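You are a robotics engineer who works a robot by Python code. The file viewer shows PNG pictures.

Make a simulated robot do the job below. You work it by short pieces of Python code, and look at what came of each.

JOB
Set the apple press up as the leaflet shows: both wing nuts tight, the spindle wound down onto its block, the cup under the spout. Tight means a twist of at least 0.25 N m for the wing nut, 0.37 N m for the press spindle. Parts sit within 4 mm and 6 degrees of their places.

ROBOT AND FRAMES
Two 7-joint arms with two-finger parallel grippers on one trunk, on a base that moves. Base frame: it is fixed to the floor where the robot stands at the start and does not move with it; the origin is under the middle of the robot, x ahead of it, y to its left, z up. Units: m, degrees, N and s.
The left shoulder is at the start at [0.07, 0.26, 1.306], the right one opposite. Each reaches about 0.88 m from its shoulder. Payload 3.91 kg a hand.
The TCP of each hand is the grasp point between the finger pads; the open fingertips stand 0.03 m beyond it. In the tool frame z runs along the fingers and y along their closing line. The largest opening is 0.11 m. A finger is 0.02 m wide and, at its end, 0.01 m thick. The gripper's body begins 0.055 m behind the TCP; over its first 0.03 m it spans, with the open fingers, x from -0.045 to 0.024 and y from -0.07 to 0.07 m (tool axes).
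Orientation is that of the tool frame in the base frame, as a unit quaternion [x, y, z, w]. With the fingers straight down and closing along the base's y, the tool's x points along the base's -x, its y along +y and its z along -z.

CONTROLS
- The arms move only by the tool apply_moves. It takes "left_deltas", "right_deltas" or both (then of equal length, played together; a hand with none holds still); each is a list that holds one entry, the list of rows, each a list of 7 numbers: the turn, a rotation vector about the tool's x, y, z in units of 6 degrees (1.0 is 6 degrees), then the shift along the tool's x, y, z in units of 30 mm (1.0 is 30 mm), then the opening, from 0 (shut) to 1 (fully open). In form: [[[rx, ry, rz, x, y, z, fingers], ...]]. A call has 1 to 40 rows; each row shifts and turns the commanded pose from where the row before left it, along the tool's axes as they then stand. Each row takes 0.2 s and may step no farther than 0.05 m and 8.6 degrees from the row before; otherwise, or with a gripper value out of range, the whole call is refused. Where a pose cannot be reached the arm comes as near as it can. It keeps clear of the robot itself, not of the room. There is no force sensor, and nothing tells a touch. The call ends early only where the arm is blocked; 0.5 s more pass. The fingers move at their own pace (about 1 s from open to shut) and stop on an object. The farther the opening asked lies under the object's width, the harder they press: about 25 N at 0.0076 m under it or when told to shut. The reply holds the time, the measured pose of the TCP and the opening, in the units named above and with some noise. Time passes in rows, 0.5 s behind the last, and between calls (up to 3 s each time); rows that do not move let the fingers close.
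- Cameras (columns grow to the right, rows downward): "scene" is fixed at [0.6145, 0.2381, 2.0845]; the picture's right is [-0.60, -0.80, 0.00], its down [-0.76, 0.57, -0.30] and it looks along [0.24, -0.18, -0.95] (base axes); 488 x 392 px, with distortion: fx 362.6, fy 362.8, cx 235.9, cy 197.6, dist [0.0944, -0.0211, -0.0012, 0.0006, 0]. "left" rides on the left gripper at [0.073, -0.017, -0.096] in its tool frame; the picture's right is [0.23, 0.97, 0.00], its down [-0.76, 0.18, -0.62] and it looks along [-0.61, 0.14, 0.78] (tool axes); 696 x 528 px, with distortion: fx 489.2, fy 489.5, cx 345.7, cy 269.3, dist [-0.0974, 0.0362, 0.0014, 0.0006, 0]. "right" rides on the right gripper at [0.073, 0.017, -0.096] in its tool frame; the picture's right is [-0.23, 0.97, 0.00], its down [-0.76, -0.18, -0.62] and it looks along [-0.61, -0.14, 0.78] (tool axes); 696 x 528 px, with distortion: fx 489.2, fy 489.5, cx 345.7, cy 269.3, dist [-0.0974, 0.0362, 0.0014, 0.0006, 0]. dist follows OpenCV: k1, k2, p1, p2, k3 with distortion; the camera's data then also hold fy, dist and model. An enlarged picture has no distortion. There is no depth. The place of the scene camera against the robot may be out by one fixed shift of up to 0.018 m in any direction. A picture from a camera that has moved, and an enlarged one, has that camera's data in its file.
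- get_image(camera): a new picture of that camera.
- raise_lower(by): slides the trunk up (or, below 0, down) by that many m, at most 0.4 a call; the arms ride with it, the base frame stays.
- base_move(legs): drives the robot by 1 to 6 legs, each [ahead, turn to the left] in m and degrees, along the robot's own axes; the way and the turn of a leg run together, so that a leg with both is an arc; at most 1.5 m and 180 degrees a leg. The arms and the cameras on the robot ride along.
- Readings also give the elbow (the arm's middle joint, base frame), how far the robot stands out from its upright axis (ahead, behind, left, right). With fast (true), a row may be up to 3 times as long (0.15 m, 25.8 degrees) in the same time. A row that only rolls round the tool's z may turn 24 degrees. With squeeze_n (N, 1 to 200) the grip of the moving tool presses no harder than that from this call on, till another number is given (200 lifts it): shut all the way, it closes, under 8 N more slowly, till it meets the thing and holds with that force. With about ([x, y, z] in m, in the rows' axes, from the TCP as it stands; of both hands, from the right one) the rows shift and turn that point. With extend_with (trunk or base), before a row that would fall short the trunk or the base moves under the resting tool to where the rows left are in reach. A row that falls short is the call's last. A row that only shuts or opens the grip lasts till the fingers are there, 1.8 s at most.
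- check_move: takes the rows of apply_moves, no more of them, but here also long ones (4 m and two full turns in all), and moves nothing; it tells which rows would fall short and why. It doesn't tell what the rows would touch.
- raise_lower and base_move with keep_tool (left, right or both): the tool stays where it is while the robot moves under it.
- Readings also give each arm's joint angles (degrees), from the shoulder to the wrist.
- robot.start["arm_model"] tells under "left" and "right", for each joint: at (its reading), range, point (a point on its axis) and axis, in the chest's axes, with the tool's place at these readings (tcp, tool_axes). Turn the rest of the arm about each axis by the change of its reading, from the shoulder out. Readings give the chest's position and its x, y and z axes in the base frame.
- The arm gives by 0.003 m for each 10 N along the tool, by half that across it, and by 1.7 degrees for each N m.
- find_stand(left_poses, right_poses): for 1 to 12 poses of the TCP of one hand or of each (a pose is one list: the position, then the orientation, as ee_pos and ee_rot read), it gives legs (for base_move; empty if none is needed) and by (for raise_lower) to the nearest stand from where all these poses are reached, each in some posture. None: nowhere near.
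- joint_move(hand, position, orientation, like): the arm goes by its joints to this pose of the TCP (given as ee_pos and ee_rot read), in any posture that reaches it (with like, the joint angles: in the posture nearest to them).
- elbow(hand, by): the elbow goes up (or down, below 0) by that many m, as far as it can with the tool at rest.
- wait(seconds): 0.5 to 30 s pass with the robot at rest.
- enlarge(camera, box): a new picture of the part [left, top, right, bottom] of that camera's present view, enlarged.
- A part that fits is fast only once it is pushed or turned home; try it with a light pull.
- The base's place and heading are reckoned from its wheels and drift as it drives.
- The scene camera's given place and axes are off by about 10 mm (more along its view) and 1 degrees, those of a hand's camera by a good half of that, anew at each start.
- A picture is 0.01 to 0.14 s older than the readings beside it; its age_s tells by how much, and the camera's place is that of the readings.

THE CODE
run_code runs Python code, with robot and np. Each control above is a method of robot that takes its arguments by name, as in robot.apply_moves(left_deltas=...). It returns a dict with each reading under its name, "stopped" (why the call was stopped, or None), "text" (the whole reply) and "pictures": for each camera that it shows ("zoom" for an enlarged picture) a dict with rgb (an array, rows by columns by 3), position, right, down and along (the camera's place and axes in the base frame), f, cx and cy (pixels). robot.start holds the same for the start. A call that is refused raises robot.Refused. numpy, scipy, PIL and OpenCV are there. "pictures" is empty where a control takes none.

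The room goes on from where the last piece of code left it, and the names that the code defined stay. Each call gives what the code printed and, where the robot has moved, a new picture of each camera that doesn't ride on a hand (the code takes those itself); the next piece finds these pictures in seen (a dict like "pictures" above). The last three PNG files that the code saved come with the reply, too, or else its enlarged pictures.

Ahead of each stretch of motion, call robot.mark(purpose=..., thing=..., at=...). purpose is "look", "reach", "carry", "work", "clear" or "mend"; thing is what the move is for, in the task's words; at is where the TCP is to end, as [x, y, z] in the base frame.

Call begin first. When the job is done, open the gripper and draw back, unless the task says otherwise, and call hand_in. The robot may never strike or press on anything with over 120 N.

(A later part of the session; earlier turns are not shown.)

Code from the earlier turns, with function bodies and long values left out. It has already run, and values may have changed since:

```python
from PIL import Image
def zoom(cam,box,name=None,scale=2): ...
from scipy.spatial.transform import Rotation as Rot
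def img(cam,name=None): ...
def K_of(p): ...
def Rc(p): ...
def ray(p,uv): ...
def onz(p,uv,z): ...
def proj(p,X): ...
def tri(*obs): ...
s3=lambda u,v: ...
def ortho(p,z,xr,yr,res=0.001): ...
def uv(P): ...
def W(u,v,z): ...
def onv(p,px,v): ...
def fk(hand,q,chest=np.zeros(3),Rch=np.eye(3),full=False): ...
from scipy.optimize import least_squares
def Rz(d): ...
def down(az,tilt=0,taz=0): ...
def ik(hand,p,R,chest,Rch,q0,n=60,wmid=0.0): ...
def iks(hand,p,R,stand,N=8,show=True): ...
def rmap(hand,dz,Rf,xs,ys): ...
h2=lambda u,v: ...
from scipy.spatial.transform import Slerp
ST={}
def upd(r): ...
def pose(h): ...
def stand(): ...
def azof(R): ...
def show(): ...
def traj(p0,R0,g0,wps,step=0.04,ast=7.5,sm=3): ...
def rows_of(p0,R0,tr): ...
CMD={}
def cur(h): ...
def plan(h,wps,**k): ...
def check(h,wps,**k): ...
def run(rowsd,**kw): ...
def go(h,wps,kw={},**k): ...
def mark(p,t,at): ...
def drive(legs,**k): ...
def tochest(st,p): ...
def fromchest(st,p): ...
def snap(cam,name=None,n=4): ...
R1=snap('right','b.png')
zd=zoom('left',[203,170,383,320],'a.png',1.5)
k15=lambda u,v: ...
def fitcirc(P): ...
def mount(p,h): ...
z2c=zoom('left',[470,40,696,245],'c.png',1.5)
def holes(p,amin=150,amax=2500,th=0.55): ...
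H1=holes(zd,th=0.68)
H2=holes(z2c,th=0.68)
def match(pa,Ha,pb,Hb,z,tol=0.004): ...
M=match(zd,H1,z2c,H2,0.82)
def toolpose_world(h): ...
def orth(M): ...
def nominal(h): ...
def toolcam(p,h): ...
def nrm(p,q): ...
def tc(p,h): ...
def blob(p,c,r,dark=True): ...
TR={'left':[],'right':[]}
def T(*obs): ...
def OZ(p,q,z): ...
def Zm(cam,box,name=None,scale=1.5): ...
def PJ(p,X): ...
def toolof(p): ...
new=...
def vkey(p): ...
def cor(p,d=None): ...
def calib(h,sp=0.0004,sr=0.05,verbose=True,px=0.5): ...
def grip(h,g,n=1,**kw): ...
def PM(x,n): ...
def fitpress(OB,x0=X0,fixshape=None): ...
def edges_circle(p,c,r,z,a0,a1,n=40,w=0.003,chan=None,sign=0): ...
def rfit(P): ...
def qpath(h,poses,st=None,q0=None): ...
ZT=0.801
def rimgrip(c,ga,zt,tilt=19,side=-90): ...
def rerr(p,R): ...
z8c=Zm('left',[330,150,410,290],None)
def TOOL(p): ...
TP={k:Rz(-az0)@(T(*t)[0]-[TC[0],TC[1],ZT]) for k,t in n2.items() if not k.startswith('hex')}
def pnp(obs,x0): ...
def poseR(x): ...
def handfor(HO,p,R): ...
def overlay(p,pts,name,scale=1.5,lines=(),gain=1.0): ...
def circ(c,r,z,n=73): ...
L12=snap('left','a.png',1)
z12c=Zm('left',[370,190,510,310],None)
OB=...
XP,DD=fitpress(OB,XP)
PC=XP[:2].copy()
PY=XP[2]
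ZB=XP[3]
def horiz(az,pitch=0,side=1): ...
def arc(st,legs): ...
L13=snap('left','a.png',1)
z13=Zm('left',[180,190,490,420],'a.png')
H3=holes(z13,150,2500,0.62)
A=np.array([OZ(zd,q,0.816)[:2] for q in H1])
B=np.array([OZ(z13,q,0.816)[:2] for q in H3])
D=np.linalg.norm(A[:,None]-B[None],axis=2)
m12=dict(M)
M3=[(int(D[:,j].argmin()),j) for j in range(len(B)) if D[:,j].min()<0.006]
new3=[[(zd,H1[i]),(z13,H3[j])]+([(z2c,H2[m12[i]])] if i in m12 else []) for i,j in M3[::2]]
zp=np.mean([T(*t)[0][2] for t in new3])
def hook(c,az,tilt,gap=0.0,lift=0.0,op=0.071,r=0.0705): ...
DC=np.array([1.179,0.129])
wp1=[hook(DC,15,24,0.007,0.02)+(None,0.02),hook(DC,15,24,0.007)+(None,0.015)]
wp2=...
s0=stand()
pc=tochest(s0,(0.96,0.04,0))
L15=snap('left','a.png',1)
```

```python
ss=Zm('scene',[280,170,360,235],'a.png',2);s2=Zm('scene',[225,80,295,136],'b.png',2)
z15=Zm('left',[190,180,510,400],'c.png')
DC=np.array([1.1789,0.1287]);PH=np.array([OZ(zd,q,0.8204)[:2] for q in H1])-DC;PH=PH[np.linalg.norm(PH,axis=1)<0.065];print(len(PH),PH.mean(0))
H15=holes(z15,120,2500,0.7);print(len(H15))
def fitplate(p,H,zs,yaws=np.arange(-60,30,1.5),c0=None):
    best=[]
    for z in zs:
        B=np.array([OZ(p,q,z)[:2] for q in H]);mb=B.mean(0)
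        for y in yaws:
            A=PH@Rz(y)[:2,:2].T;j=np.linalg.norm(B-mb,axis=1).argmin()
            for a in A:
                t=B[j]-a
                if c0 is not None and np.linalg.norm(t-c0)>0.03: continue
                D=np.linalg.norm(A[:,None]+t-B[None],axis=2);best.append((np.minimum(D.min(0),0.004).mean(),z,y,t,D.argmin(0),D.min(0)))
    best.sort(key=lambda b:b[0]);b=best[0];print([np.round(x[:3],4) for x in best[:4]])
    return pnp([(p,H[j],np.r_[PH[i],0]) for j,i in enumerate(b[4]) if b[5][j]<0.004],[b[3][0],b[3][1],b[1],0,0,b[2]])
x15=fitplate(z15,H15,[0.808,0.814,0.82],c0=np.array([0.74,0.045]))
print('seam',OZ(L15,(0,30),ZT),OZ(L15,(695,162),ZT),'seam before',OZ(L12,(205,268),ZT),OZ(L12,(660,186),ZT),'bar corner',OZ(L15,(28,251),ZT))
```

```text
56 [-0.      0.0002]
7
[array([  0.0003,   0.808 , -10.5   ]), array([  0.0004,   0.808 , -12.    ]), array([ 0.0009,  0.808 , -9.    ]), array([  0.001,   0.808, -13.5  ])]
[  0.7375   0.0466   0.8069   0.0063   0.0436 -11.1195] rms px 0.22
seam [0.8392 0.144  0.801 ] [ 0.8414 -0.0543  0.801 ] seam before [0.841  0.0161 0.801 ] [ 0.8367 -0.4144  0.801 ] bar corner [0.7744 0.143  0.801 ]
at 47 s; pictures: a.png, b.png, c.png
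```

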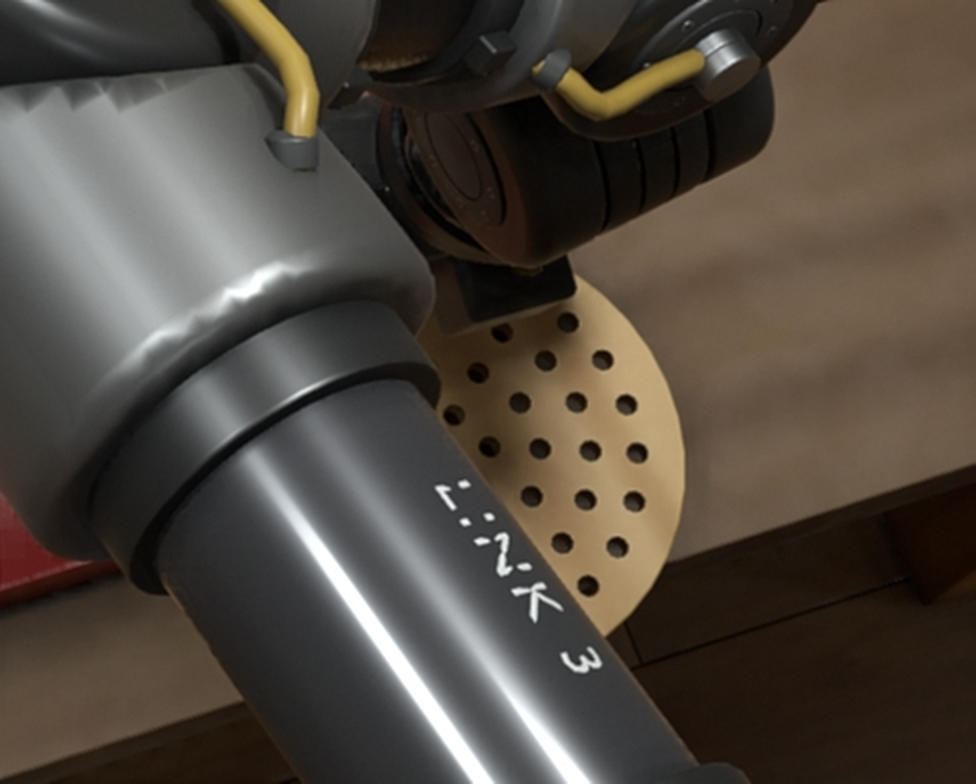

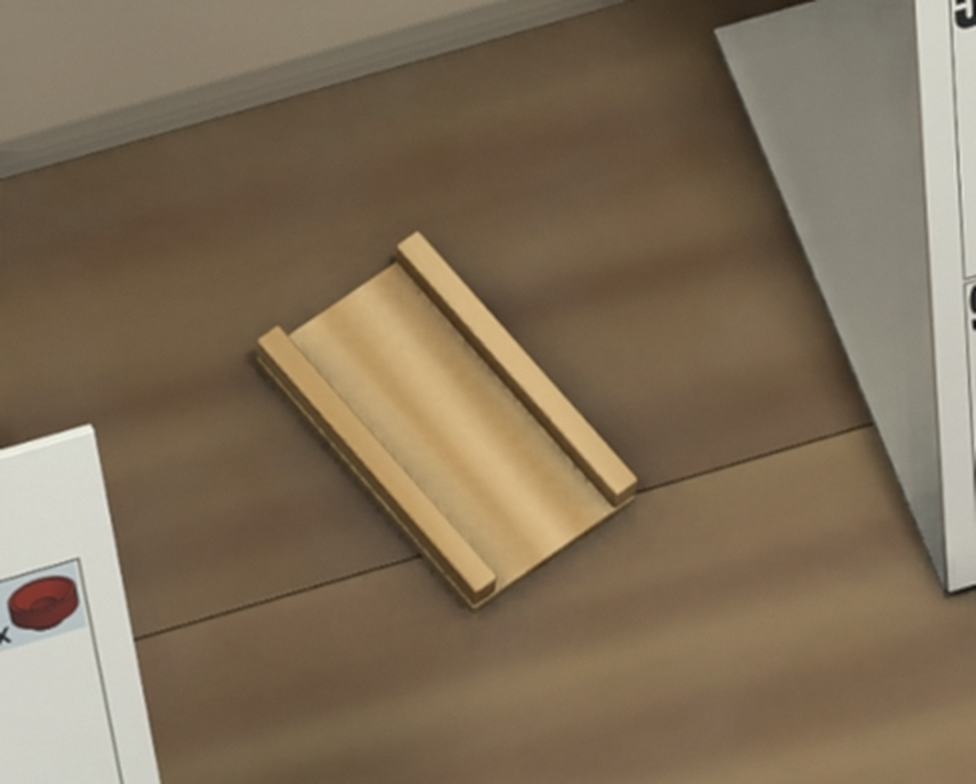

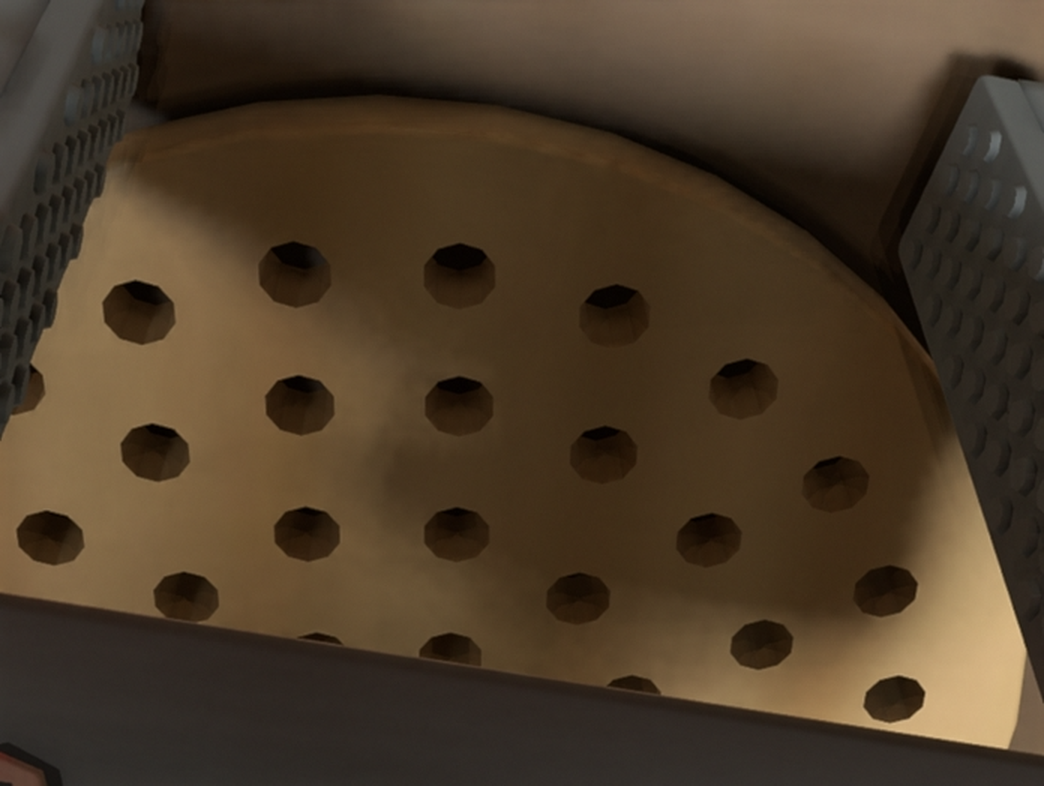

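```python
def onplane(p,q,n,d):
    o,v=ray(p,q);n=np.array(n,float);return o+v*(d-o@n)/(v@n)
print('finger side',[ (onplane(TOOL(z8c),k15(*q),(1,0,0),0.0097)*1e3).round(1) for q in[(434,66),(240,45),(155,318),(103,320),(0,785)]])
print('edge in scene',OZ(ss,h2(680,560),ZT),OZ(ss,h2(0,785),ZT),'plate',fitcirc([OZ(ss,h2(*q),0.807) for q in[(580,278),(655,358),(686,470),(665,562),(608,634)]]))
p0,R0_=cur('left');p0=pose('left')[0]
DCc=np.array([0.7375-0.007,0.0466])
Rp=horiz(-5,0,1);e=Rp[:,2];zc=0.804
pin=np.array([DCc[0],DCc[1],zc])-e*(0.0705-0.016+0.03)
wpA=[(p0+[-0.0085,0,0],None,None,0.006)]
wpB=[(p0+[-0.003,0,0.012],None,0.62,0.012),((0.79,0.047,0.885),down(5,20,0),0.55),((0.70,0.055,0.93),Rot.from_rotvec([0,np.radians(-55),0]).as_matrix()@down(45),0.4),(pin-e*0.035+[0,0,0.075],horiz(-5,12,1)@Rz(10),0.33),(pin-e*0.03,Rp,0.3)]
print(pin);qpath('left',[w[:2] for w in wpB]+[(pin,Rp),((0.75,-0.12,0.93),horiz(-3,4,1)),((0.87,-0.204,0.89),horiz(0,15,1))])
check('left',wpA+wpB)
```

```text
finger side [array([ 9.7, -4. , 29.9]), array([  9.7, -13.5,  27.6]), array([  9.7, -15.6,   1.7]), array([  9.7, -17.7,   0.7]), array([  9.7, -18.4, -27.8])]
edge in scene [ 0.6821 -0.0083  0.801 ] [0.6774 0.2096 0.801 ] plate (array([0.7321, 0.0471]), np.float64(0.07009296640051006), np.float64(6.609878716587568e-05))
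[0.6463 0.054  0.804 ]
Traceback (most recent call last):
  File "code54", line 12, in <module>
    print(pin);qpath('left',[w[:2] for w in wpB]+[(pin,Rp),((0.75,-0.12,0.93),horiz(-3,4,1)),((0.87,-0.204,0.89),horiz(0,15,1))])
               ~~~~~^^^^^^^^^^^^^^^^^^^^^^^^^^^^^^^^^^^^^^^^^^^^^^^^^^^^^^^^^^^^^^^^^^^^^^^^^^^^^^^^^^^^^^^^^^^^^^^^^^^^^^^^^^^^^
  File "code31", line 27, in qpath
    q,e,P=ik(h,np.array(p),R,np.array([st[0],st[1],st[3]]),Rz(st[2]),q,wmid=0.1);print(np.round(p,3),'e %.4f'%e,q.round(0),'elb',P[3].round(2),'j5',P[4].round(2))
          ~~^^^^^^^^^^^^^^^^^^^^^^^^^^^^^^^^^^^^^^^^^^^^^^^^^^^^^^^^^^^^^^^^^^^^
  File "code9", line 13, in ik
    e=np.r_[p-t,0.3*Rot.from_matrix(R@Rt.T).as_rotvec()]
                                    ~^~~~~
ValueError: matmul: Input operand 0 does not have enough dimensions (has 0, gufunc core with signature (n?,k),(k,m?)->(n?,m?) requires 1)
at 47 s; pictures: none, as the robot has not moved
```

```python
qpath('left',[w[:2] for w in wpB[1:]]+[(pin,Rp),((0.75,-0.12,0.93),horiz(-3,4,1)),((0.87,-0.204,0.89),horiz(0,15,1))])
check('left',wpA+wpB)
for w in wpB[1:]: print(w[1].round(2).tolist())
```

```text
[0.79  0.047 0.885] e 0.0000 [  77.   48. -110.  115.  -67.  -40.    8.] elb [0.76 0.26 1.24] j5 [0.75 0.04 1.14]
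[0.7   0.055 0.93 ] e 0.0000 [  42.   51.  -94.  137.  -29. -112.    7.] elb [0.69 0.31 1.11] j5 [0.6  0.1  1.07]
[0.611 0.057 0.879] e 0.1337 [   7.   47.  -50.  141.  -83. -112.   63.] elb [0.57 0.36 1.04] j5 [0.57 0.13 1.06]
[0.616 0.057 0.804] e 0.1352 [  44.   16. -140.   81.  -29. -112.   96.] elb [0.66 0.12 1.03] j5 [0.55 0.03 0.83]
[0.646 0.054 0.804] e 0.1179 [  46.   18. -140.   83.  -30. -112.   96.] elb [0.67 0.12 1.04] j5 [0.57 0.03 0.84]
[ 0.75 -0.12  0.93] e 0.0562 [  72.   17. -135.  103.   -7. -112.   57.] elb [0.75 0.07 1.18] j5 [ 0.65 -0.06  1.01]
[ 0.87  -0.204  0.89 ] e 0.0000 [  64.   11. -115.   75.  -11.  -93.   47.] elb [0.72 0.04 1.13] j5 [ 0.7  -0.15  0.99]
21 rows: left hand would fall short: row 10, 11, 12, 13, 14, 15, 16, 17, 18, 19 (row 10: joint 3, 5 at its end (1 is at the shoulder); short by 0.016 m and 8.0 degrees; another posture of the arm reaches the last pose; with extend_with the robot looks for a place from which the rows are in reach)
[[0.94, 0.08, 0.34], [0.09, -1.0, 0.0], [0.34, 0.03, -0.94]]
[[0.41, 0.41, 0.82], [0.71, -0.71, 0.0], [0.58, 0.58, -0.57]]
[[0.12, 0.19, 0.97], [0.98, -0.19, -0.09], [0.17, 0.96, -0.21]]
[[0.09, -0.0, 1.0], [1.0, 0.0, -0.09], [0.0, 1.0, 0.0]]
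at 47 s; pictures: scene
```

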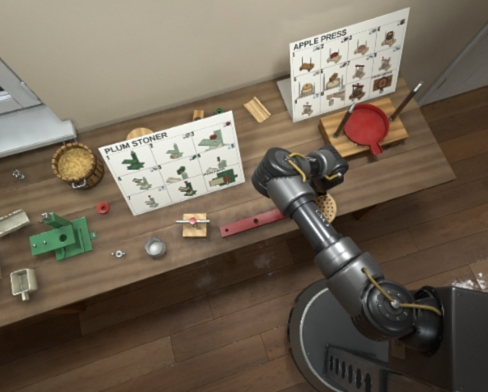

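```python
def chk(h,wps,**k):
    rows,tr=plan(h,wps,**k);return len(rows),robot.check_move(**{h+'_deltas':[rows[:40]]})['text']
def mid(az,pitch,roll): return horiz(az,pitch,1)@Rz(roll)
for side,az in((1,-5),(1,-25),(-1,-5),(-1,-25)):
    Rp=horiz(az,0,side);e=Rp[:,2];pin=np.array([DCc[0],DCc[1],zc])-e*(0.0705-0.016+0.03)
    for m1 in [(0.66,0.12,0.88),(0.60,0.2,0.86)]:
        w=[((0.80,0.047,0.875),down(0,12,0),0.55),(m1,Slerp([0,1],Rot.from_matrix([down(0,12,0),Rp]))(0.3).as_matrix(),0.4),((0.58,0.14,0.82),Slerp([0,1],Rot.from_matrix([down(0,12,0),Rp]))(0.65).as_matrix(),0.4),(pin-e*0.03,Rp,0.3),(pin,Rp,0.3),(pin+[0,0,0.06],Rp,0),((0.76,-0.17,0.92),horiz(-3,4,side),0),((0.87,-0.204,0.89),horiz(0,15,side),0)]
        print(side,az,m1,chk('left',w,step=0.045,ast=8.4,sm=1))
Rp=horiz(-5,0,1);e=Rp[:,2];pin=np.array([DCc[0],DCc[1],zc])-e*(0.0705-0.016+0.03)
qpath('left',[(pin,Rp),((0.70,-0.05,0.88),horiz(-3,4,1)),((0.78,-0.18,0.92),horiz(-3,4,1)),((0.87,-0.204,0.89),horiz(0,15,1))],q0=[-23,3,-30,91,59,18,-77])
```

```text
1 -5 (0.66, 0.12, 0.88) (25, 'every row is in reach')
1 -5 (0.6, 0.2, 0.86) (27, 'every row is in reach')
1 -25 (0.66, 0.12, 0.88) (24, 'every row is in reach')
1 -25 (0.6, 0.2, 0.86) (26, 'every row is in reach')
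-1 -5 (0.66, 0.12, 0.88) (26, 'left hand would fall short: row 5, 6, 7, 8, 9, 10, 11, 12, 13, 14, 15, 26 (row 5: joint 3, 5 at its end (1 is at the shoulder); short by 0.03 m and 7.0 degrees; another posture of the arm reaches the last pose; with extend_with the robot looks for a place from which the rows are in reach)')
-1 -5 (0.6, 0.2, 0.86) (27, 'left hand would fall short: row 5, 6, 7, 8, 9, 10, 11, 12, 13, 14, 15, 16, 27 (row 5: joint 3, 5 at its end (1 is at the shoulder); short by 0.02 m and 3.0 degrees; another posture of the arm reaches the last pose; with extend_with the robot looks for a place from which the rows are in reach)')
-1 -25 (0.66, 0.12, 0.88) (27, 'left hand would fall short: row 5, 6, 7, 8, 9, 10, 11, 12, 13, 14, 15, 16, 25, 26, 27 (row 5: joint 3, 5 at its end (1 is at the shoulder); short by 0.03 m and 7.0 degrees; another posture of the arm reaches the last pose; with extend_with the robot looks for a place from which the rows are in reach)')
-1 -25 (0.6, 0.2, 0.86) (29, 'left hand would fall short: row 5, 6, 7, 8, 9, 10, 11, 12, 13, 14, 15, 16, 17, 18, 27, 28, 29 (row 5: joint 3, 5 at its end (1 is at the shoulder); short by 0.023 m and 4.0 degrees; another posture of the arm reaches the last pose; with extend_with the robot looks for a place from which the rows are in reach)')
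[0.646 0.054 0.804] e 0.0000 [-27.   6. -28.  91.  55.  22. -74.] elb [0.29 0.24 0.96] j5 [0.38 0.07 0.83]
[ 0.7  -0.05  0.88] e 0.0000 [-16.  -1. -33. 102.  57.   4. -95.] elb [0.32 0.17 0.94] j5 [ 0.43 -0.04  0.9 ]
[ 0.78 -0.18  0.92] e 0.0000 [  5. -11. -36.  85.  62.  -2. -98.] elb [0.42 0.05 0.94] j5 [ 0.51 -0.17  0.94]
[ 0.87  -0.204  0.89 ] e 0.0000 [ 21. -11. -33.  66.  62. -17. -87.] elb [0.5  0.   0.97] j5 [ 0.61 -0.2   0.94]
at 47 s; pictures: scene
```

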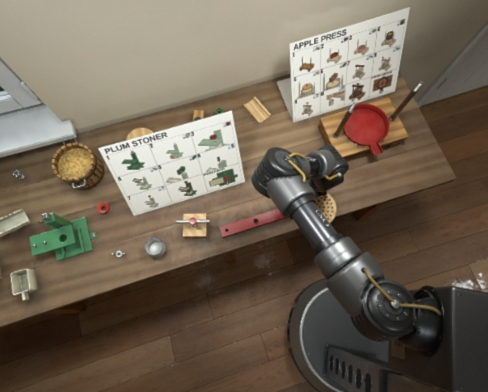

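```python
Rp=horiz(-5,0,1);e=Rp[:,2];pin=np.array([DCc[0],DCc[1],zc])-e*(0.0705-0.016+0.03)
sl=Slerp([0,1],Rot.from_matrix([down(0,12,0),Rp]))
wpB=[(p0+[-0.002,0,0.012],None,0.62,0.015),((0.80,0.047,0.878),down(0,12,0),0.55),((0.66,0.12,0.88),sl(0.3).as_matrix(),0.4),((0.58,0.14,0.82),sl(0.65).as_matrix(),0.35),(pin-e*0.04,Rp,0.3)]
print(chk('left',wpA+wpB+[(pin,Rp,0.3),(pin+[0,0,0.06],Rp,0),((0.76,-0.17,0.92),horiz(-3,4,1),0),((0.87,-0.204,0.89),horiz(0,15,1),0)]))
go('left',wpA,sm=2)
mark('reach','drain plate',pin)
go('left',wpB);show()
L16=snap('left','a.png',1)
```

```text
(32, 'every row is in reach')
err mm [-0.8 -0.7  1.8] deg [ 0.02 -0.11  0.  ] open 0.0711
err mm [-1.5 -0.6  2.3] deg [0.11 0.01 0.15] open 0.0337
left [0.605  0.0569 0.8063] az 85.15 z [ 0.9964 -0.0846 -0.0004] open 0.0337 [-24.8, 11.3, -45.0, 89.0, 74.1, 17.8, -68.1] elbow [0.31 0.26 0.96]
right [ 0.4908 -0.4129  1.1895] az 151.92 z [ 0.0018 -0.0022 -1.    ] open 0.1099 [126.0, 30.8, -106.7, 128.8, -72.4, 25.4, -172.4] elbow [ 0.33 -0.59  1.5 ]
stand [  0.2218  -0.0452 -27.95     1.3067] t 52.9 stopped None
at 53 s; pictures: scene, a.png
```

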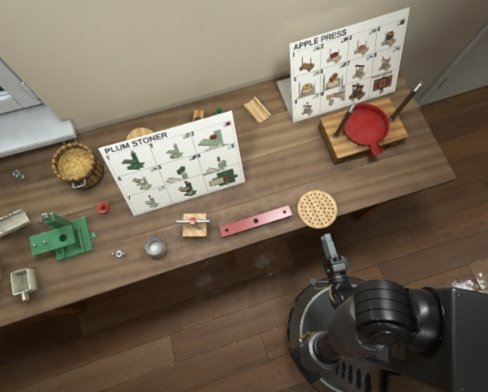

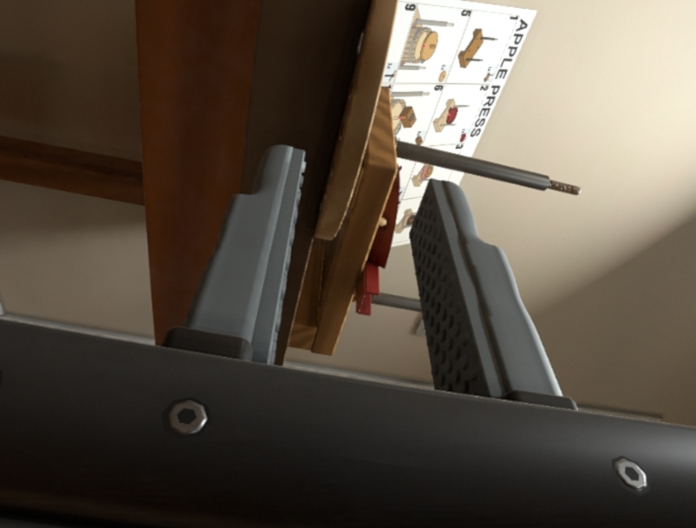

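```python
ss=Zm('scene',[280,170,360,250],None,2)
E=edges_circle(ss,(0.725,0.047),0.0705,0.807,-180,180,90,0.008,chan=[1,1,0],sign=-1);print('scene plate',rfit([OZ(ss,q,0.807) for q in E]))
z16=Zm('left',[260,0,440,270],None);z16b=Zm('left',[290,190,450,370],None)
overlay(z16,[],'a.png',1.5,[circ(DCc,0.0705,0.807),circ(DCc,0.0705,0.801),[(0.688,-0.3,ZT),(0.688,0.05,ZT)]],1.5)
sp=[Rz(PY+180)@TP[k]+[PC[0],PC[1],ZB] for k in('tipL','rimR','rimL')]+[Rz(PY+180)@(TP['tipL']*[1,-1,1])+[PC[0],PC[1],ZB]]
overlay(z16b,[PM(XP,n) for n in('c_FR','c_FL','p_FL','f_FR')]+sp,'b.png',1.5,gain=1.5)
z16c=Zm('left',[500,140,620,230],None);overlay(z16c,[PM(XP,n) for n in('t_L','s_L')],'c.png',1.5)
```

```text
scene plate (array([0.7275, 0.0472]), np.float64(0.07065958151028139), np.float64(0.00014826093399658167), 78)
at 53 s; pictures: a.png, b.png, c.png
```

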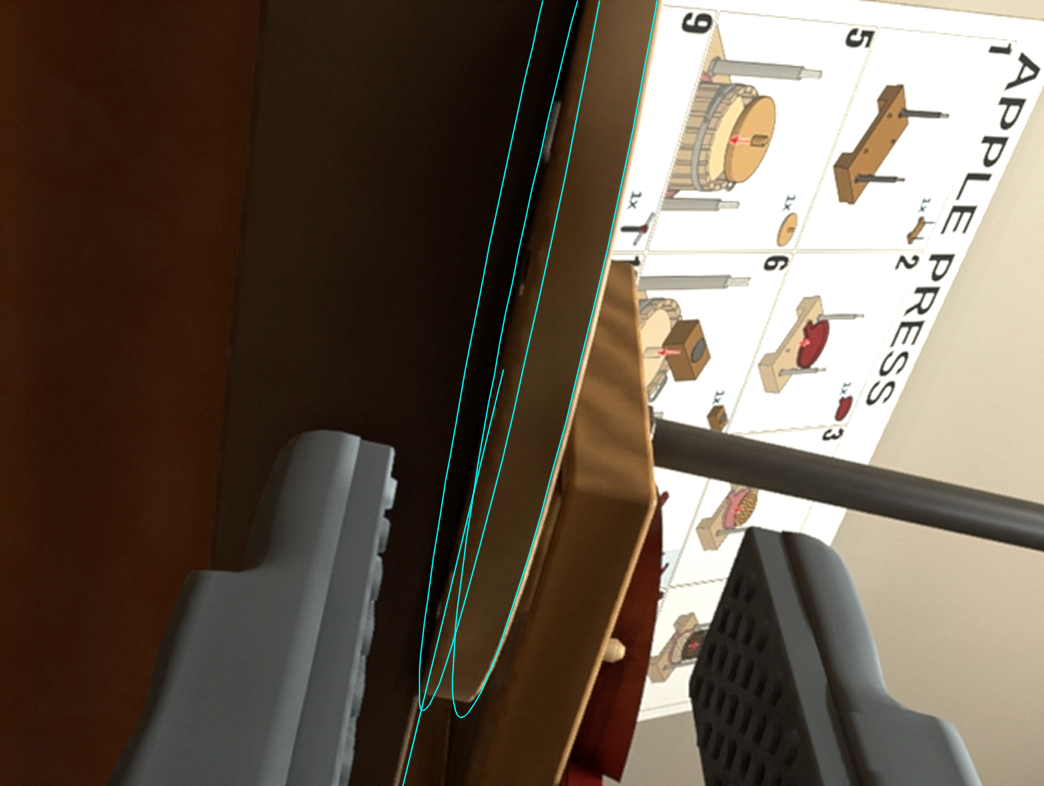

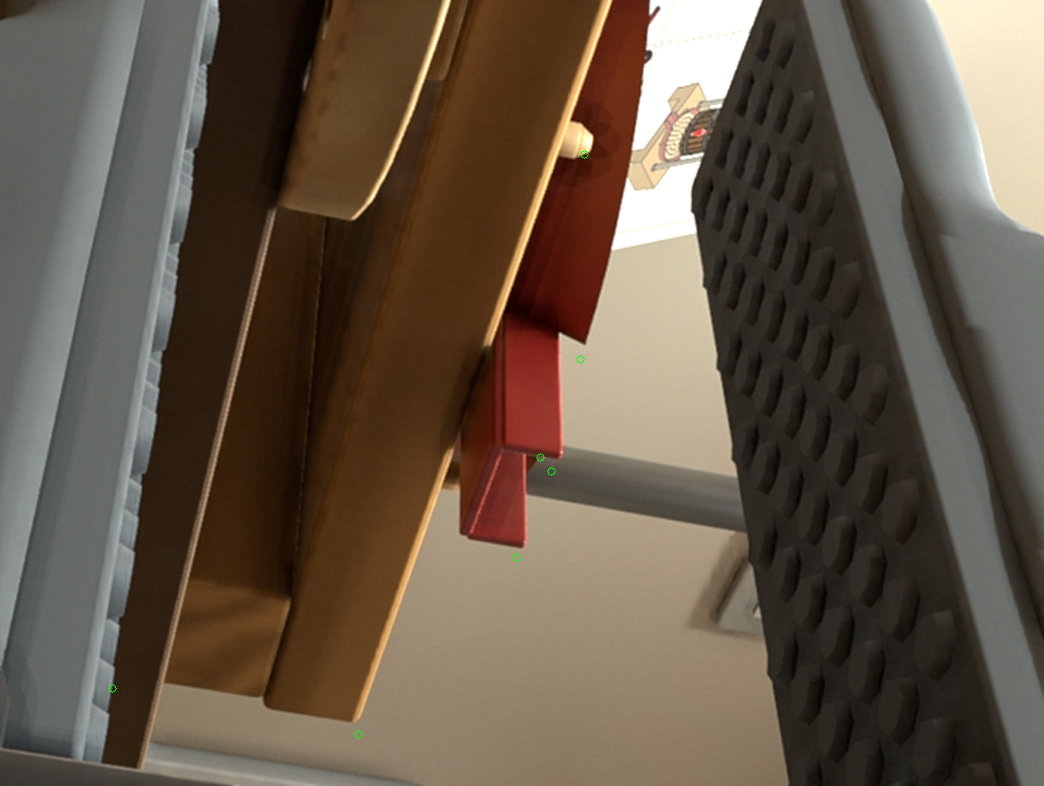

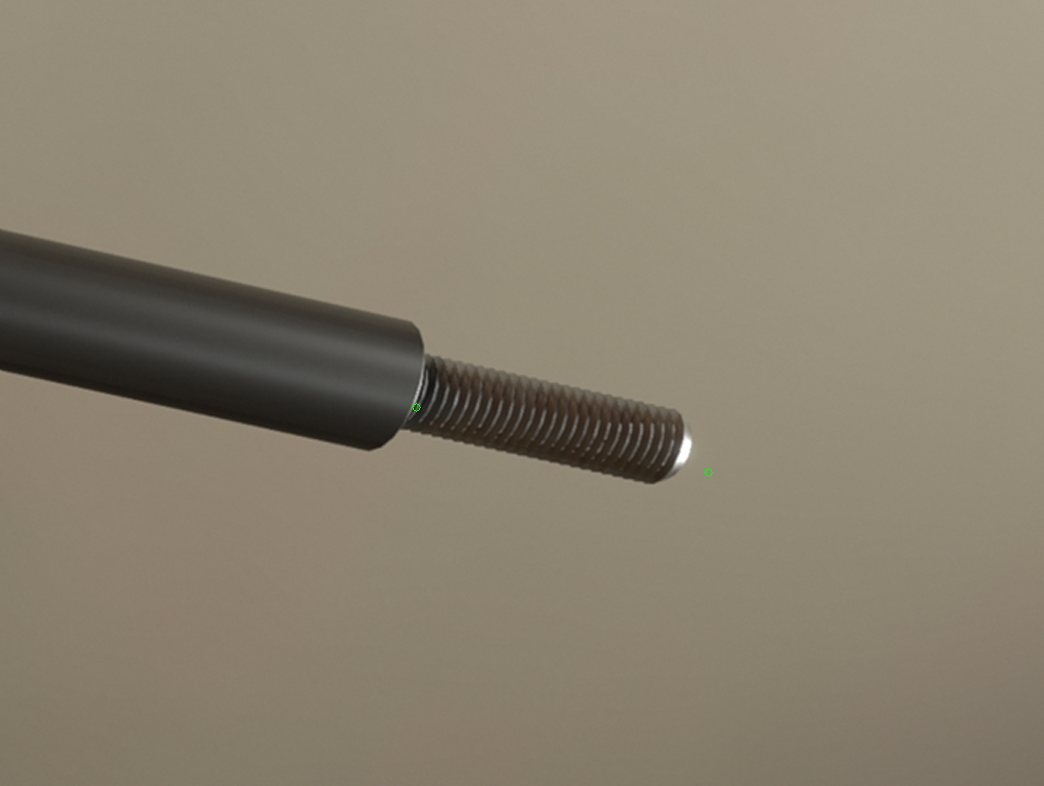

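```python
DCc=np.array([0.733,0.047]);pin=np.array([DCc[0],DCc[1],0.8035])-e*(0.0705-0.0155+0.03)
go('left',[(pin,Rp,0.17,0.015)])
grip('left',0.0)
L17=snap('left',None,1)
mark('carry','drain plate',(0.87,-0.204,0.89))
go('left',[(pin+[0,0,0.035],Rp,0,0.015)])
L18=snap('left',None,1);Image.fromarray(np.hstack([L17['rgb'],L18['rgb']])).save('a.png')
z18=Zm('left',[280,0,460,300],'b.png')
```

```text
err mm [-2.4  0.1  2.6] deg [0.   0.   0.17] open 0.0187
opening 0.0071
err mm [-0.9 -0.4  1.2] deg [0.04 0.18 0.1 ] open 0.0071
at 57 s; pictures: scene, a.png, b.png
```

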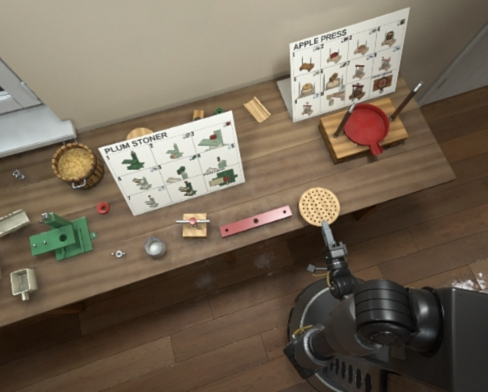

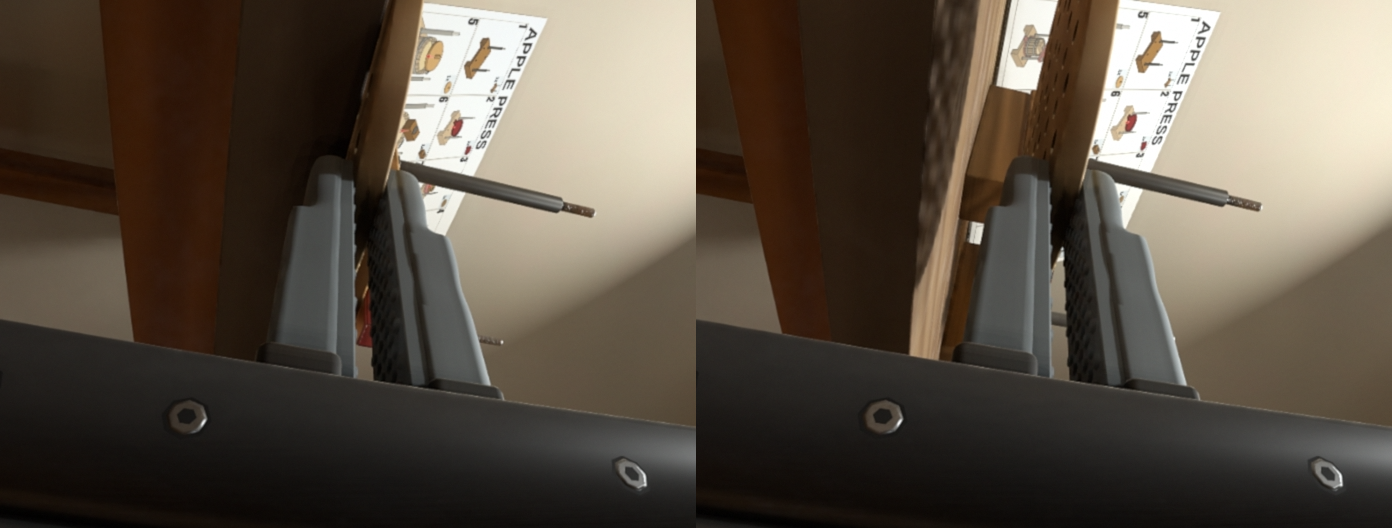

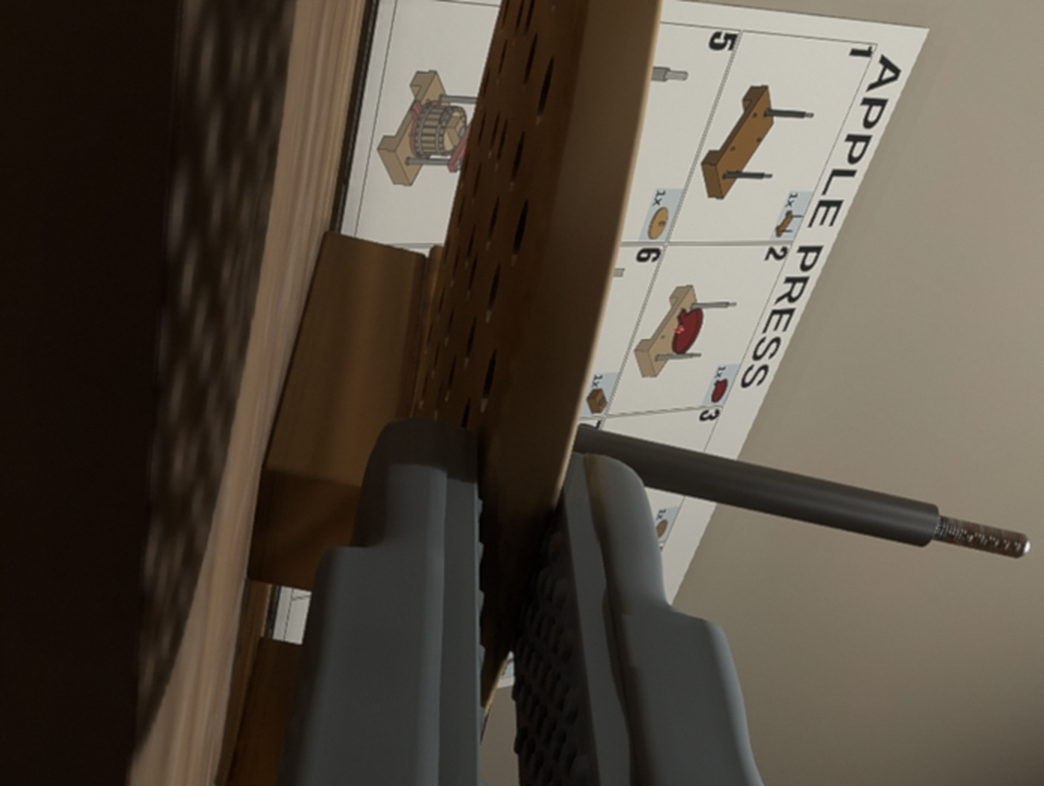

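```python
tcam=TOOL(z18)
def plate_res(x):
    Rr=Rot.from_rotvec(np.radians([x[3],0,x[4]])).as_matrix();n=Rr@[0,1,0];c=x[:3];o=[]
    a=np.linspace(0,2*np.pi,720)
    for side,pts in((-1,[(500,0),(470,140),(440,290),(417,418),(590,0),(555,200),(520,380)]),(1,[(662,0),(630,190),(590,380),(560,500)])):
        C=c+side*0.0033*n+(0.0705*np.c_[np.cos(a),0*a,np.sin(a)])@Rr.T;q=proj(tcam,C)
        for p in pts:
            d=q-k15(*p);i=np.linalg.norm(d,axis=1).argmin();t=q[(i+1)%720]-q[i-1];t/=np.linalg.norm(t);o.append(d[i]@[t[1],-t[0]])
    g=c-0.063*(Rr@[0,0,1]);o+=[g[1]/0.0002,(c[0])/0.001,(c[2]-0.087)/0.001]
    return np.array(o)
s=least_squares(plate_res,[0,-0.003,0.087,3,0],x_scale=[.001]*3+[1,1]);print(s.x,s.fun.round(1))
print('tool y in bench',pose('left')[1][:,1])
wp=[(pin+[-0.005,-0.01,0.09],horiz(-5,-1,1),0),((0.70,-0.12,0.92),horiz(-3,0,1),0),((0.775,-0.205,0.925),horiz(PY,2,1),0)]
print(chk('left',wp,step=0.035));go('left',wp,step=0.035);show()
L19=snap('left','a.png',1)
```

```text
[ 0.0012 -0.0005  0.0858  0.824  -0.6915] [ 1.2 -0.2 -0.6 -0.6  0.3 -0.4  0.7  0.4 -0.1  0.1  0.3  1.8  1.2 -1.2]
tool y in bench [ 0.0031 -0.0006  1.    ]
(12, "left hand would fall short: row 10, 11, 12 (row 10: the arm would meet the robot's body; short by 0.01 m and 0.0 degrees; the last pose is in reach with the trunk moved by 0.05 m; with extend_with the robot looks for a place from which the rows are in reach)")
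err mm [-32.3  33.9   0.7] deg [-0.11 -1.03 -1.54] open 0.0071
left [ 0.7427 -0.1711  0.9257] az 89.31 z [ 0.9998 -0.0121 -0.0169] open 0.0071 [5.6, -7.9, -47.5, 85.4, 75.3, -1.2, -95.1] elbow [0.42 0.06 0.94]
right [ 0.4906 -0.413   1.1895] az 151.92 z [ 0.0018 -0.0022 -1.    ] open 0.1099 [126.1, 30.8, -106.7, 128.8, -72.5, 25.4, -172.4] elbow [ 0.33 -0.59  1.5 ]
stand [  0.2218  -0.0452 -27.95     1.3057] t 59.5 stopped None
at 60 s; pictures: scene, a.png
```

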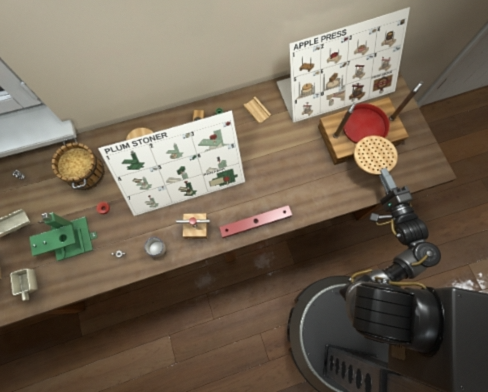

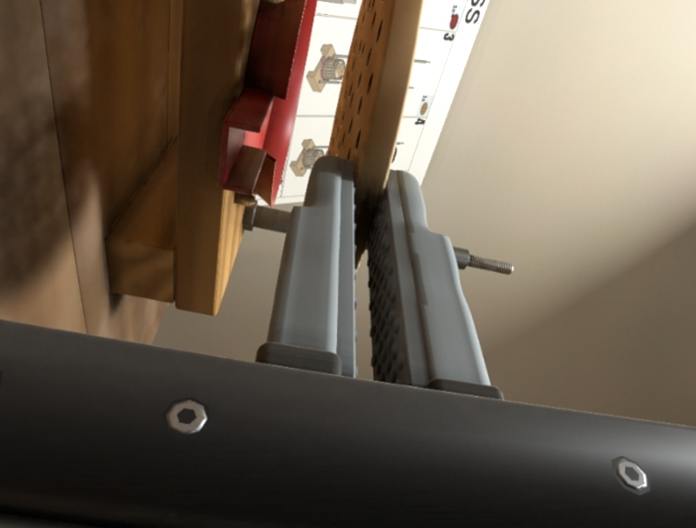

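```python
CMD.clear()
def go(h,wps,kw={},force=False,**k):
    rows,tr=plan(h,wps,**k)
    if not force:
        t=robot.check_move(**{h+'_deltas':[rows[:40]]})['text']
        if 'every row is in reach' not in t: raise RuntimeError('not moved: '+t)
    r=run({h:rows},**kw)
    p,R=pose(h);er=p-tr[-1][0];ea=np.degrees(Rot.from_matrix(R@tr[-1][1].T).as_rotvec())
    print('err mm',(er*1e3).round(1),'deg',ea.round(2),'open',ST[h+'_opening'])
    if not r['stopped'] and np.linalg.norm(er)<0.012: CMD[h]=tr[-1][:2]
    else: CMD.pop(h,None);print(r['text'][:300])
    return r
z19=Zm('left',[190,50,350,250],None)
def trayP(k,m=1): return Rz(PY+180)@(TP[k]*[1,m,1])+[PC[0],PC[1],ZB]
overlay(z19,[trayP('tipL'),trayP('tipL',-1),trayP('rimR'),trayP('rimL'),trayP('inL'),trayP('inR'),PM(XP,'n_R')],'a.png',1.5,gain=1.4)
z19b=Zm('left',[440,220,540,300],None);overlay(z19b,[PM(XP,n) for n in('t_R','s_R')],'b.png',1.5)
print(chk('left',[((0.80,-0.19,0.925),horiz(PY,2,1),0),((0.85,-0.204,0.92),horiz(PY,5,1),0),((0.87,-0.204,0.895),horiz(PY,8,1),0),((0.87,-0.204,0.895),horiz(PY,18,1),0),((0.83,-0.204,0.90),horiz(PY,18,1),0)],step=0.02))
```

```text
(13, 'every row is in reach')
at 60 s; pictures: scene, a.png, b.png
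```

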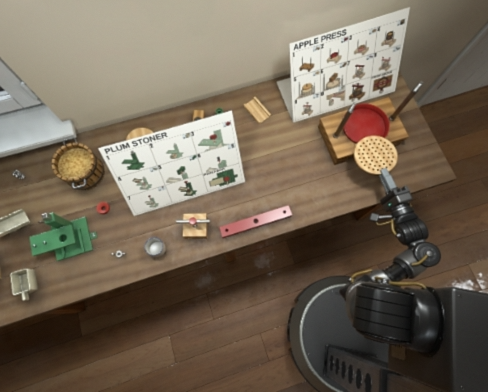

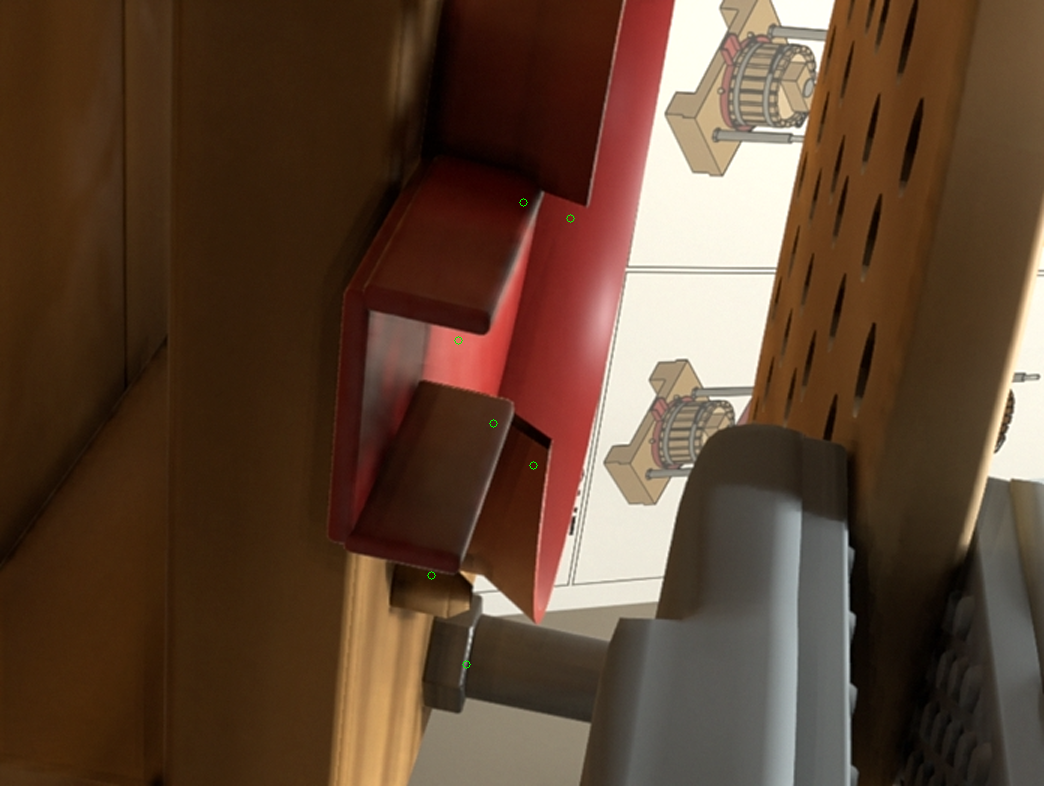

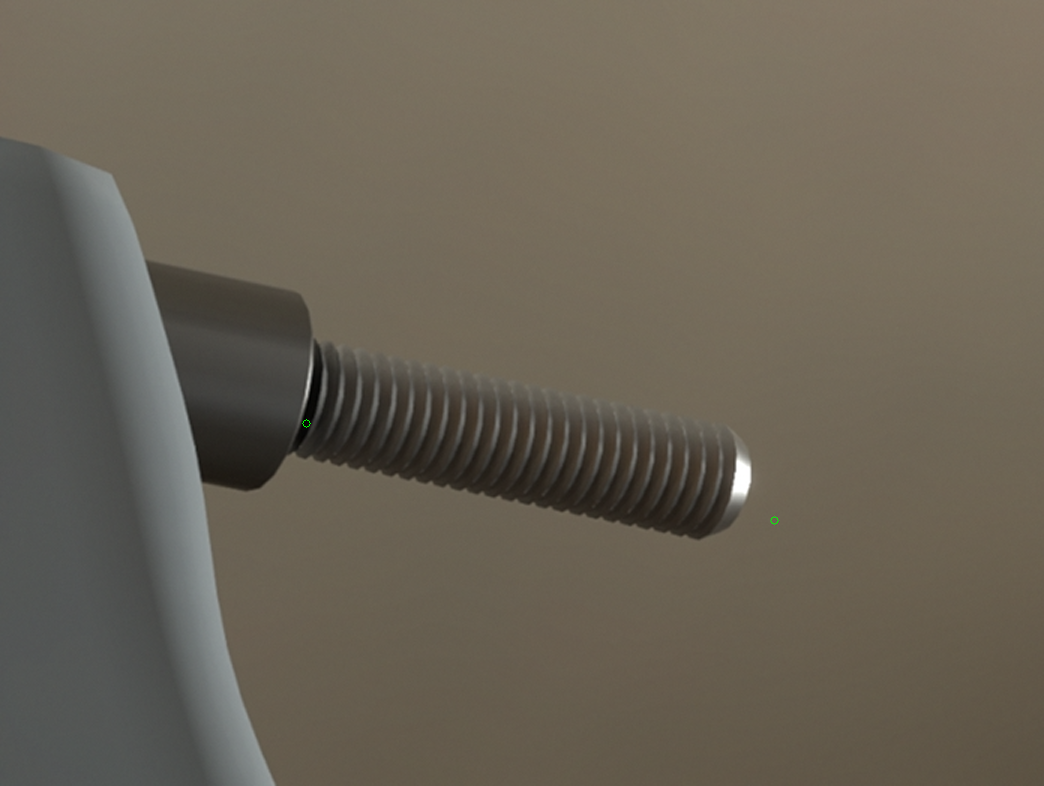

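```python
TPm={'tipL':np.array([0.1153,-0.0153,0.0142]),'inL':np.array([0.0743,-0.0153,0.0144]),'rimL':np.array([0.0801,-0.0171,0.0209]),'flL':np.array([0.0717,-0.0153,0.0019])}
for k in list(TPm): TPm[k[:-1]+'R']=TPm[k]*[1,-1,1]
SH0=dict(zt=XP[3],a=XP[4],b=XP[5],hl=XP[6],hw=XP[7],hp=XP[8],hn=XP[9],ht=XP[10],hs=XP[11],ft=XP[12],tu=0,tv=0,tz=0,tyaw=0)
SK=list(SH0)
def PL(sh,n):
    k,w=n.split('_')
    if k=='T': return Rz(180+sh['tyaw']*100)@TPm[w]+[sh['tu'],sh['tv'],sh['zt']+sh['tz']]
    return PM([0,0,0]+[sh[k] for k in SK[:10]],n)
def PW(n,ps=None,sh=None):
    ps=PS if ps is None else ps;sh=SH if sh is None else sh
    return Rz(ps[2])@PL(sh,n)+[ps[0],ps[1],0]
OBS=[(p,q,n,0) for p,q,n in OB]
OBS+=[(z12c,k15(*q),'T_'+k,0) for k,q in dict(tipR=(458,658),tipL=(713,610),inR=(425,414),inL=(693,362),rimR=(421,495),rimL=(725,434),flR=(411,330),flL=(670,276)).items()]
OBS+=[(z16b,k15(561,455),'T_tipR',1),(z16b,k15(525,545),'T_tipL',1),(z16b,k15(586,344),'T_rimR',1),(z16b,k15(358,721),'c_FR',1),(z16b,k15(592,141),'p_FL',1),(z16,k15(655,500),'c_FL',1),(z16,k15(634,263),'c_BL',1),(z16c,k15(680,449),'t_L',1),(z16c,k15(398,387),'s_L',1),
 (z19,k15(487,327),'T_tipR',1),(z19,k15(458,567),'T_tipL',1),(z19,k15(587,206),'T_rimR',1),(z19,k15(513,404),'T_inL',1),(z19b,k15(733,487),'t_R',1),(z19b,k15(282,394),'s_R',1),(L19,(215,316),'c_FR',1),(z18,k15(1026,546),'t_L',1),(z18,k15(932,526),'s_L',1)]
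STP={0:XP[:3].copy(),1:XP[:3].copy()};SH=dict(SH0)
def fitall(OBS,verbose=True,only=None):
    global SH,PS
    if only is not None: OBS=[o for o in OBS if o[3]==only]
    keys=sorted({vkey(o[0]) for o in OBS});cams={vkey(o[0]):o[0].get('cam','scene') for o in OBS};sts=sorted({o[3] for o in OBS})
    sig={'scene':np.r_[[0.03]*3,[0.03]*3],'left':np.r_[[0.001]*3,[0.003]*3],'right':np.r_[[0.0015]*3,[0.005]*3]}
    pre=[(cor(p),nrm(p,q),n,keys.index(vkey(p)),min(p['f'],1800),sts.index(s)) for p,q,n,s in OBS];pre=[(c['position'],Rc(c),m,n,i,f,s) for c,m,n,i,f,s in pre]
    ns=len(SK);s0=np.array([SH[k] for k in SK]);p0=np.array([STP.get(s,STP[max(STP)]) for s in sts])*[1,1,0.01]
    def res(x):
        sh=dict(zip(SK,x[:ns]));ps=x[ns:ns+3*len(sts)].reshape(-1,3)*[1,1,100];D=x[ns+3*len(sts):].reshape(-1,6)
        out=[(D/np.array([sig[cams[k]] for k in keys])).ravel(),(x[:ns]-s0)/(0.02 if only is None else 0.0003),((x[ns:ns+3*len(sts)].reshape(-1,3)-p0)/0.03).ravel()];dR=Rot.from_rotvec(D[:,3:]).as_matrix()
        for t,R,m,n,i,f,s in pre:
            c=(R@dR[i]).T@(PW(n,ps[s],sh)-t-R@D[i,:3]);out.append((c[:2]/c[2]-m)*f/(1.2 if n[0] in 'ptTs' else 2.5))
        return np.concatenate(out)
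    s=least_squares(res,np.r_[s0,p0.ravel(),np.zeros(6*len(keys))],x_scale=0.001,loss='soft_l1',f_scale=2)
    C=np.sqrt(np.diag(np.linalg.pinv(s.jac.T@s.jac)))
    if only is None: SH=dict(zip(SK,s.x[:ns]))
    for i,k in enumerate(sts): STP[k]=s.x[ns+3*i:ns+3*i+3]*[1,1,100]
    PS=STP[sts[-1]]
    if verbose:
        if only is None: print({k:round(float(v),4) for k,v in SH.items()})
        print('press',PS,'sd',C[ns+3*len(sts)-3:ns+3*len(sts)],'rms %.2f'%np.sqrt(np.mean(s.fun**2)))
        rr=s.fun[-2*len(OBS):].reshape(-1,2);print('big',[(o[2],o[3],r.round(1).tolist()) for o,r in zip(OBS,rr) if np.abs(r).max()>3])
    return dict(zip(keys,s.x[ns+3*len(sts):].reshape(-1,6)))
DD=fitall(OBS)
for k,d in DD.items(): print((d[:3]*1e3).round(1),np.degrees(d[3:]).round(2))
print(STP)
```

```text
{'zt': 0.8689, 'a': 0.058, 'b': 0.1086, 'hl': 0.1344, 'hw': 0.0856, 'hp': 0.0112, 'hn': 0.0079, 'ht': 0.2324, 'hs': 0.1895, 'ft': 0.0017, 'tu': -0.0124, 'tv': -0.0418, 'tz': 0.0006, 'tyaw': -0.3167}
press [ 0.992  -0.2261 -0.5139] sd [0.005  0.0036 0.0056] rms 32.76
big [('c_BL', 0, [0.9, 3.1]), ('f_FR', 0, [-1.9, 3.2]), ('T_tipR', 0, [40.1, 0.2]), ('T_tipL', 0, [-187.7, -0.9]), ('T_inR', 0, [132.0, 2.4]), ('T_inL', 0, [-108.1, -1.0]), ('T_rimR', 0, [135.0, 0.3]), ('T_rimL', 0, [-136.0, -1.4]), ('T_flR', 0, [132.1, 1.9]), ('T_flL', 0, [-101.5, -0.9]), ('T_tipL', 1, [31.8, -117.9]), ('T_rimR', 1, [-15.1, 49.8]), ('c_FR', 1, [6.8, -6.9]), ('p_FL', 1, [-1.1, -6.0]), ('c_BL', 1, [-0.2, 5.9]), ('T_tipR', 1, [-2.0, 66.3]), ('T_tipL', 1, [37.0, -199.1]), ('T_rimR', 1, [-22.8, 157.9]), ('T_inL', 1, [16.7, -74.7]), ('c_FR', 1, [4.2, -1.8])]
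[-3.7 -0.6 -0.3] [ 0.11 -0.58  0.61]
[-1.4  0.4 -2.5] [-0.19 -0.2  -0.13]
[-1.1 -0.   0.3] [-0.01 -0.49 -0.03]
[ 0.7  0.2 -0.4] [ 0.03 -0.33  0.81]
[ 14.1 -22.4 -43.5] [-1.15 -0.97  0.03]
[-0.1  0.3 -1.3] [ 0.01 -0.07 -0.02]
[-0.2  0.1 -0.4] [-0.01 -0.04 -0.01]
[-0.1  0.2  0.1] [-0.03 -0.04  0.02]
[-0.6 -0.4  0.2] [-0.03  0.02  0.04]
[-0.1 -0.2 -2.5] [-0.09  0.2   0.1 ]
{0: array([ 0.9561, -0.2058,  0.7716]), 1: array([ 0.992 , -0.2261, -0.5139])}
at 60 s; pictures: none, as the robot has not moved
```

```python
OBS=[(p,q,(n[:-1]+{'L':'R','R':'L'}[n[-1]]) if n[0]=='T' else n,s) for p,q,n,s in OBS]
STP={0:XP[:3].copy(),1:XP[:3].copy()};SH=dict(SH0)
DD=fitall(OBS)
for k,d in DD.items(): print((d[:3]*1e3).round(1),np.degrees(d[3:]).round(2))
print(STP)
```

```text
{'zt': 0.8694, 'a': 0.0576, 'b': 0.108, 'hl': 0.1329, 'hw': 0.0848, 'hp': 0.0112, 'hn': 0.0079, 'ht': 0.2154, 'hs': 0.1759, 'ft': 0.0013, 'tu': 0.0004, 'tv': 0.0006, 'tz': 0.0011, 'tyaw': 0.0031}
press [ 0.9601 -0.2041  0.7767] sd [0.0014 0.0012 0.0024] rms 0.72
big [('c_BL', 0, [-0.1, 3.4]), ('f_FR', 0, [-1.8, 3.1]), ('T_flL', 0, [-3.2, -0.6])]
[-0.5  0.3  0.1] [-0.   -0.02 -0.06]
[ 0.5 -0.1 -0.9] [-0.05 -0.09 -0.05]
[-0.1 -0.  -0. ] [ 0.   -0.01  0.  ]
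[-0.8 -0.6 -0.2] [-0.04 -0.    0.03]
[-4.5  6.1 11.3] [0.32 0.31 0.01]
[-0.1  0.2 -0.3] [ 0.03 -0.04 -0.01]
[-0.1 -0.   0. ] [ 0.   -0.02 -0.01]
[-0.2  0.2  0.2] [-0.03 -0.06  0.02]
[-0.2 -0.1  0.3] [-0.05  0.03  0.01]
[ 0.1 -0.3 -0.8] [-0.17  0.02 -0.06]
{0: array([ 0.9563, -0.2042,  0.7944]), 1: array([ 0.9601, -0.2041,  0.7767])}
at 60 s; pictures: none, as the robot has not moved
```

```python
PC=PS[:2]+[0.0004,0.0006];PY=PS[2];ZB=SH['zt']
def platehand(pitch,z,back=0.0):
    R=horiz(PY,pitch,1);d=Rz(PY)@[1,0,0];return np.array([PC[0],PC[1],z])-d*(0.0858*np.cos(np.radians(pitch))+back)-R[:,0]*0.0005,R
go('left',[((0.80,-0.19,0.925),horiz(PY,1,1),0),platehand(2,0.92,0.015)+(0,),platehand(3,0.909,0.001)+(0,0.012)],step=0.025);show()
L20=snap('left',None,1);z20=Zm('left',[230,60,450,330],None)
overlay(z20,[PW('T_'+k) for k in TPm],'a.png',1.5,gain=1.4)
ss=Zm('scene',[340,90,420,175],'b.png',2)
```

```text
err mm [ 0.1  1.  -0.9] deg [0.05 0.26 0.08] open 0.0071
left [ 0.874  -0.2041  0.9081] az 90.86 z [ 0.9983  0.015  -0.0569] open 0.0071 [24.9, -8.3, -44.4, 55.9, 69.8, -10.8, -76.4] elbow [0.52 0.   0.98]
right [ 0.4909 -0.4132  1.1894] az 151.92 z [ 0.0018 -0.0022 -1.    ] open 0.1099 [126.0, 30.8, -106.7, 128.8, -72.4, 25.3, -172.4] elbow [ 0.33 -0.59  1.5 ]
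stand [  0.2218  -0.0452 -27.95     1.3062] t 61.7 stopped None
at 62 s; pictures: scene, a.png, b.png
```

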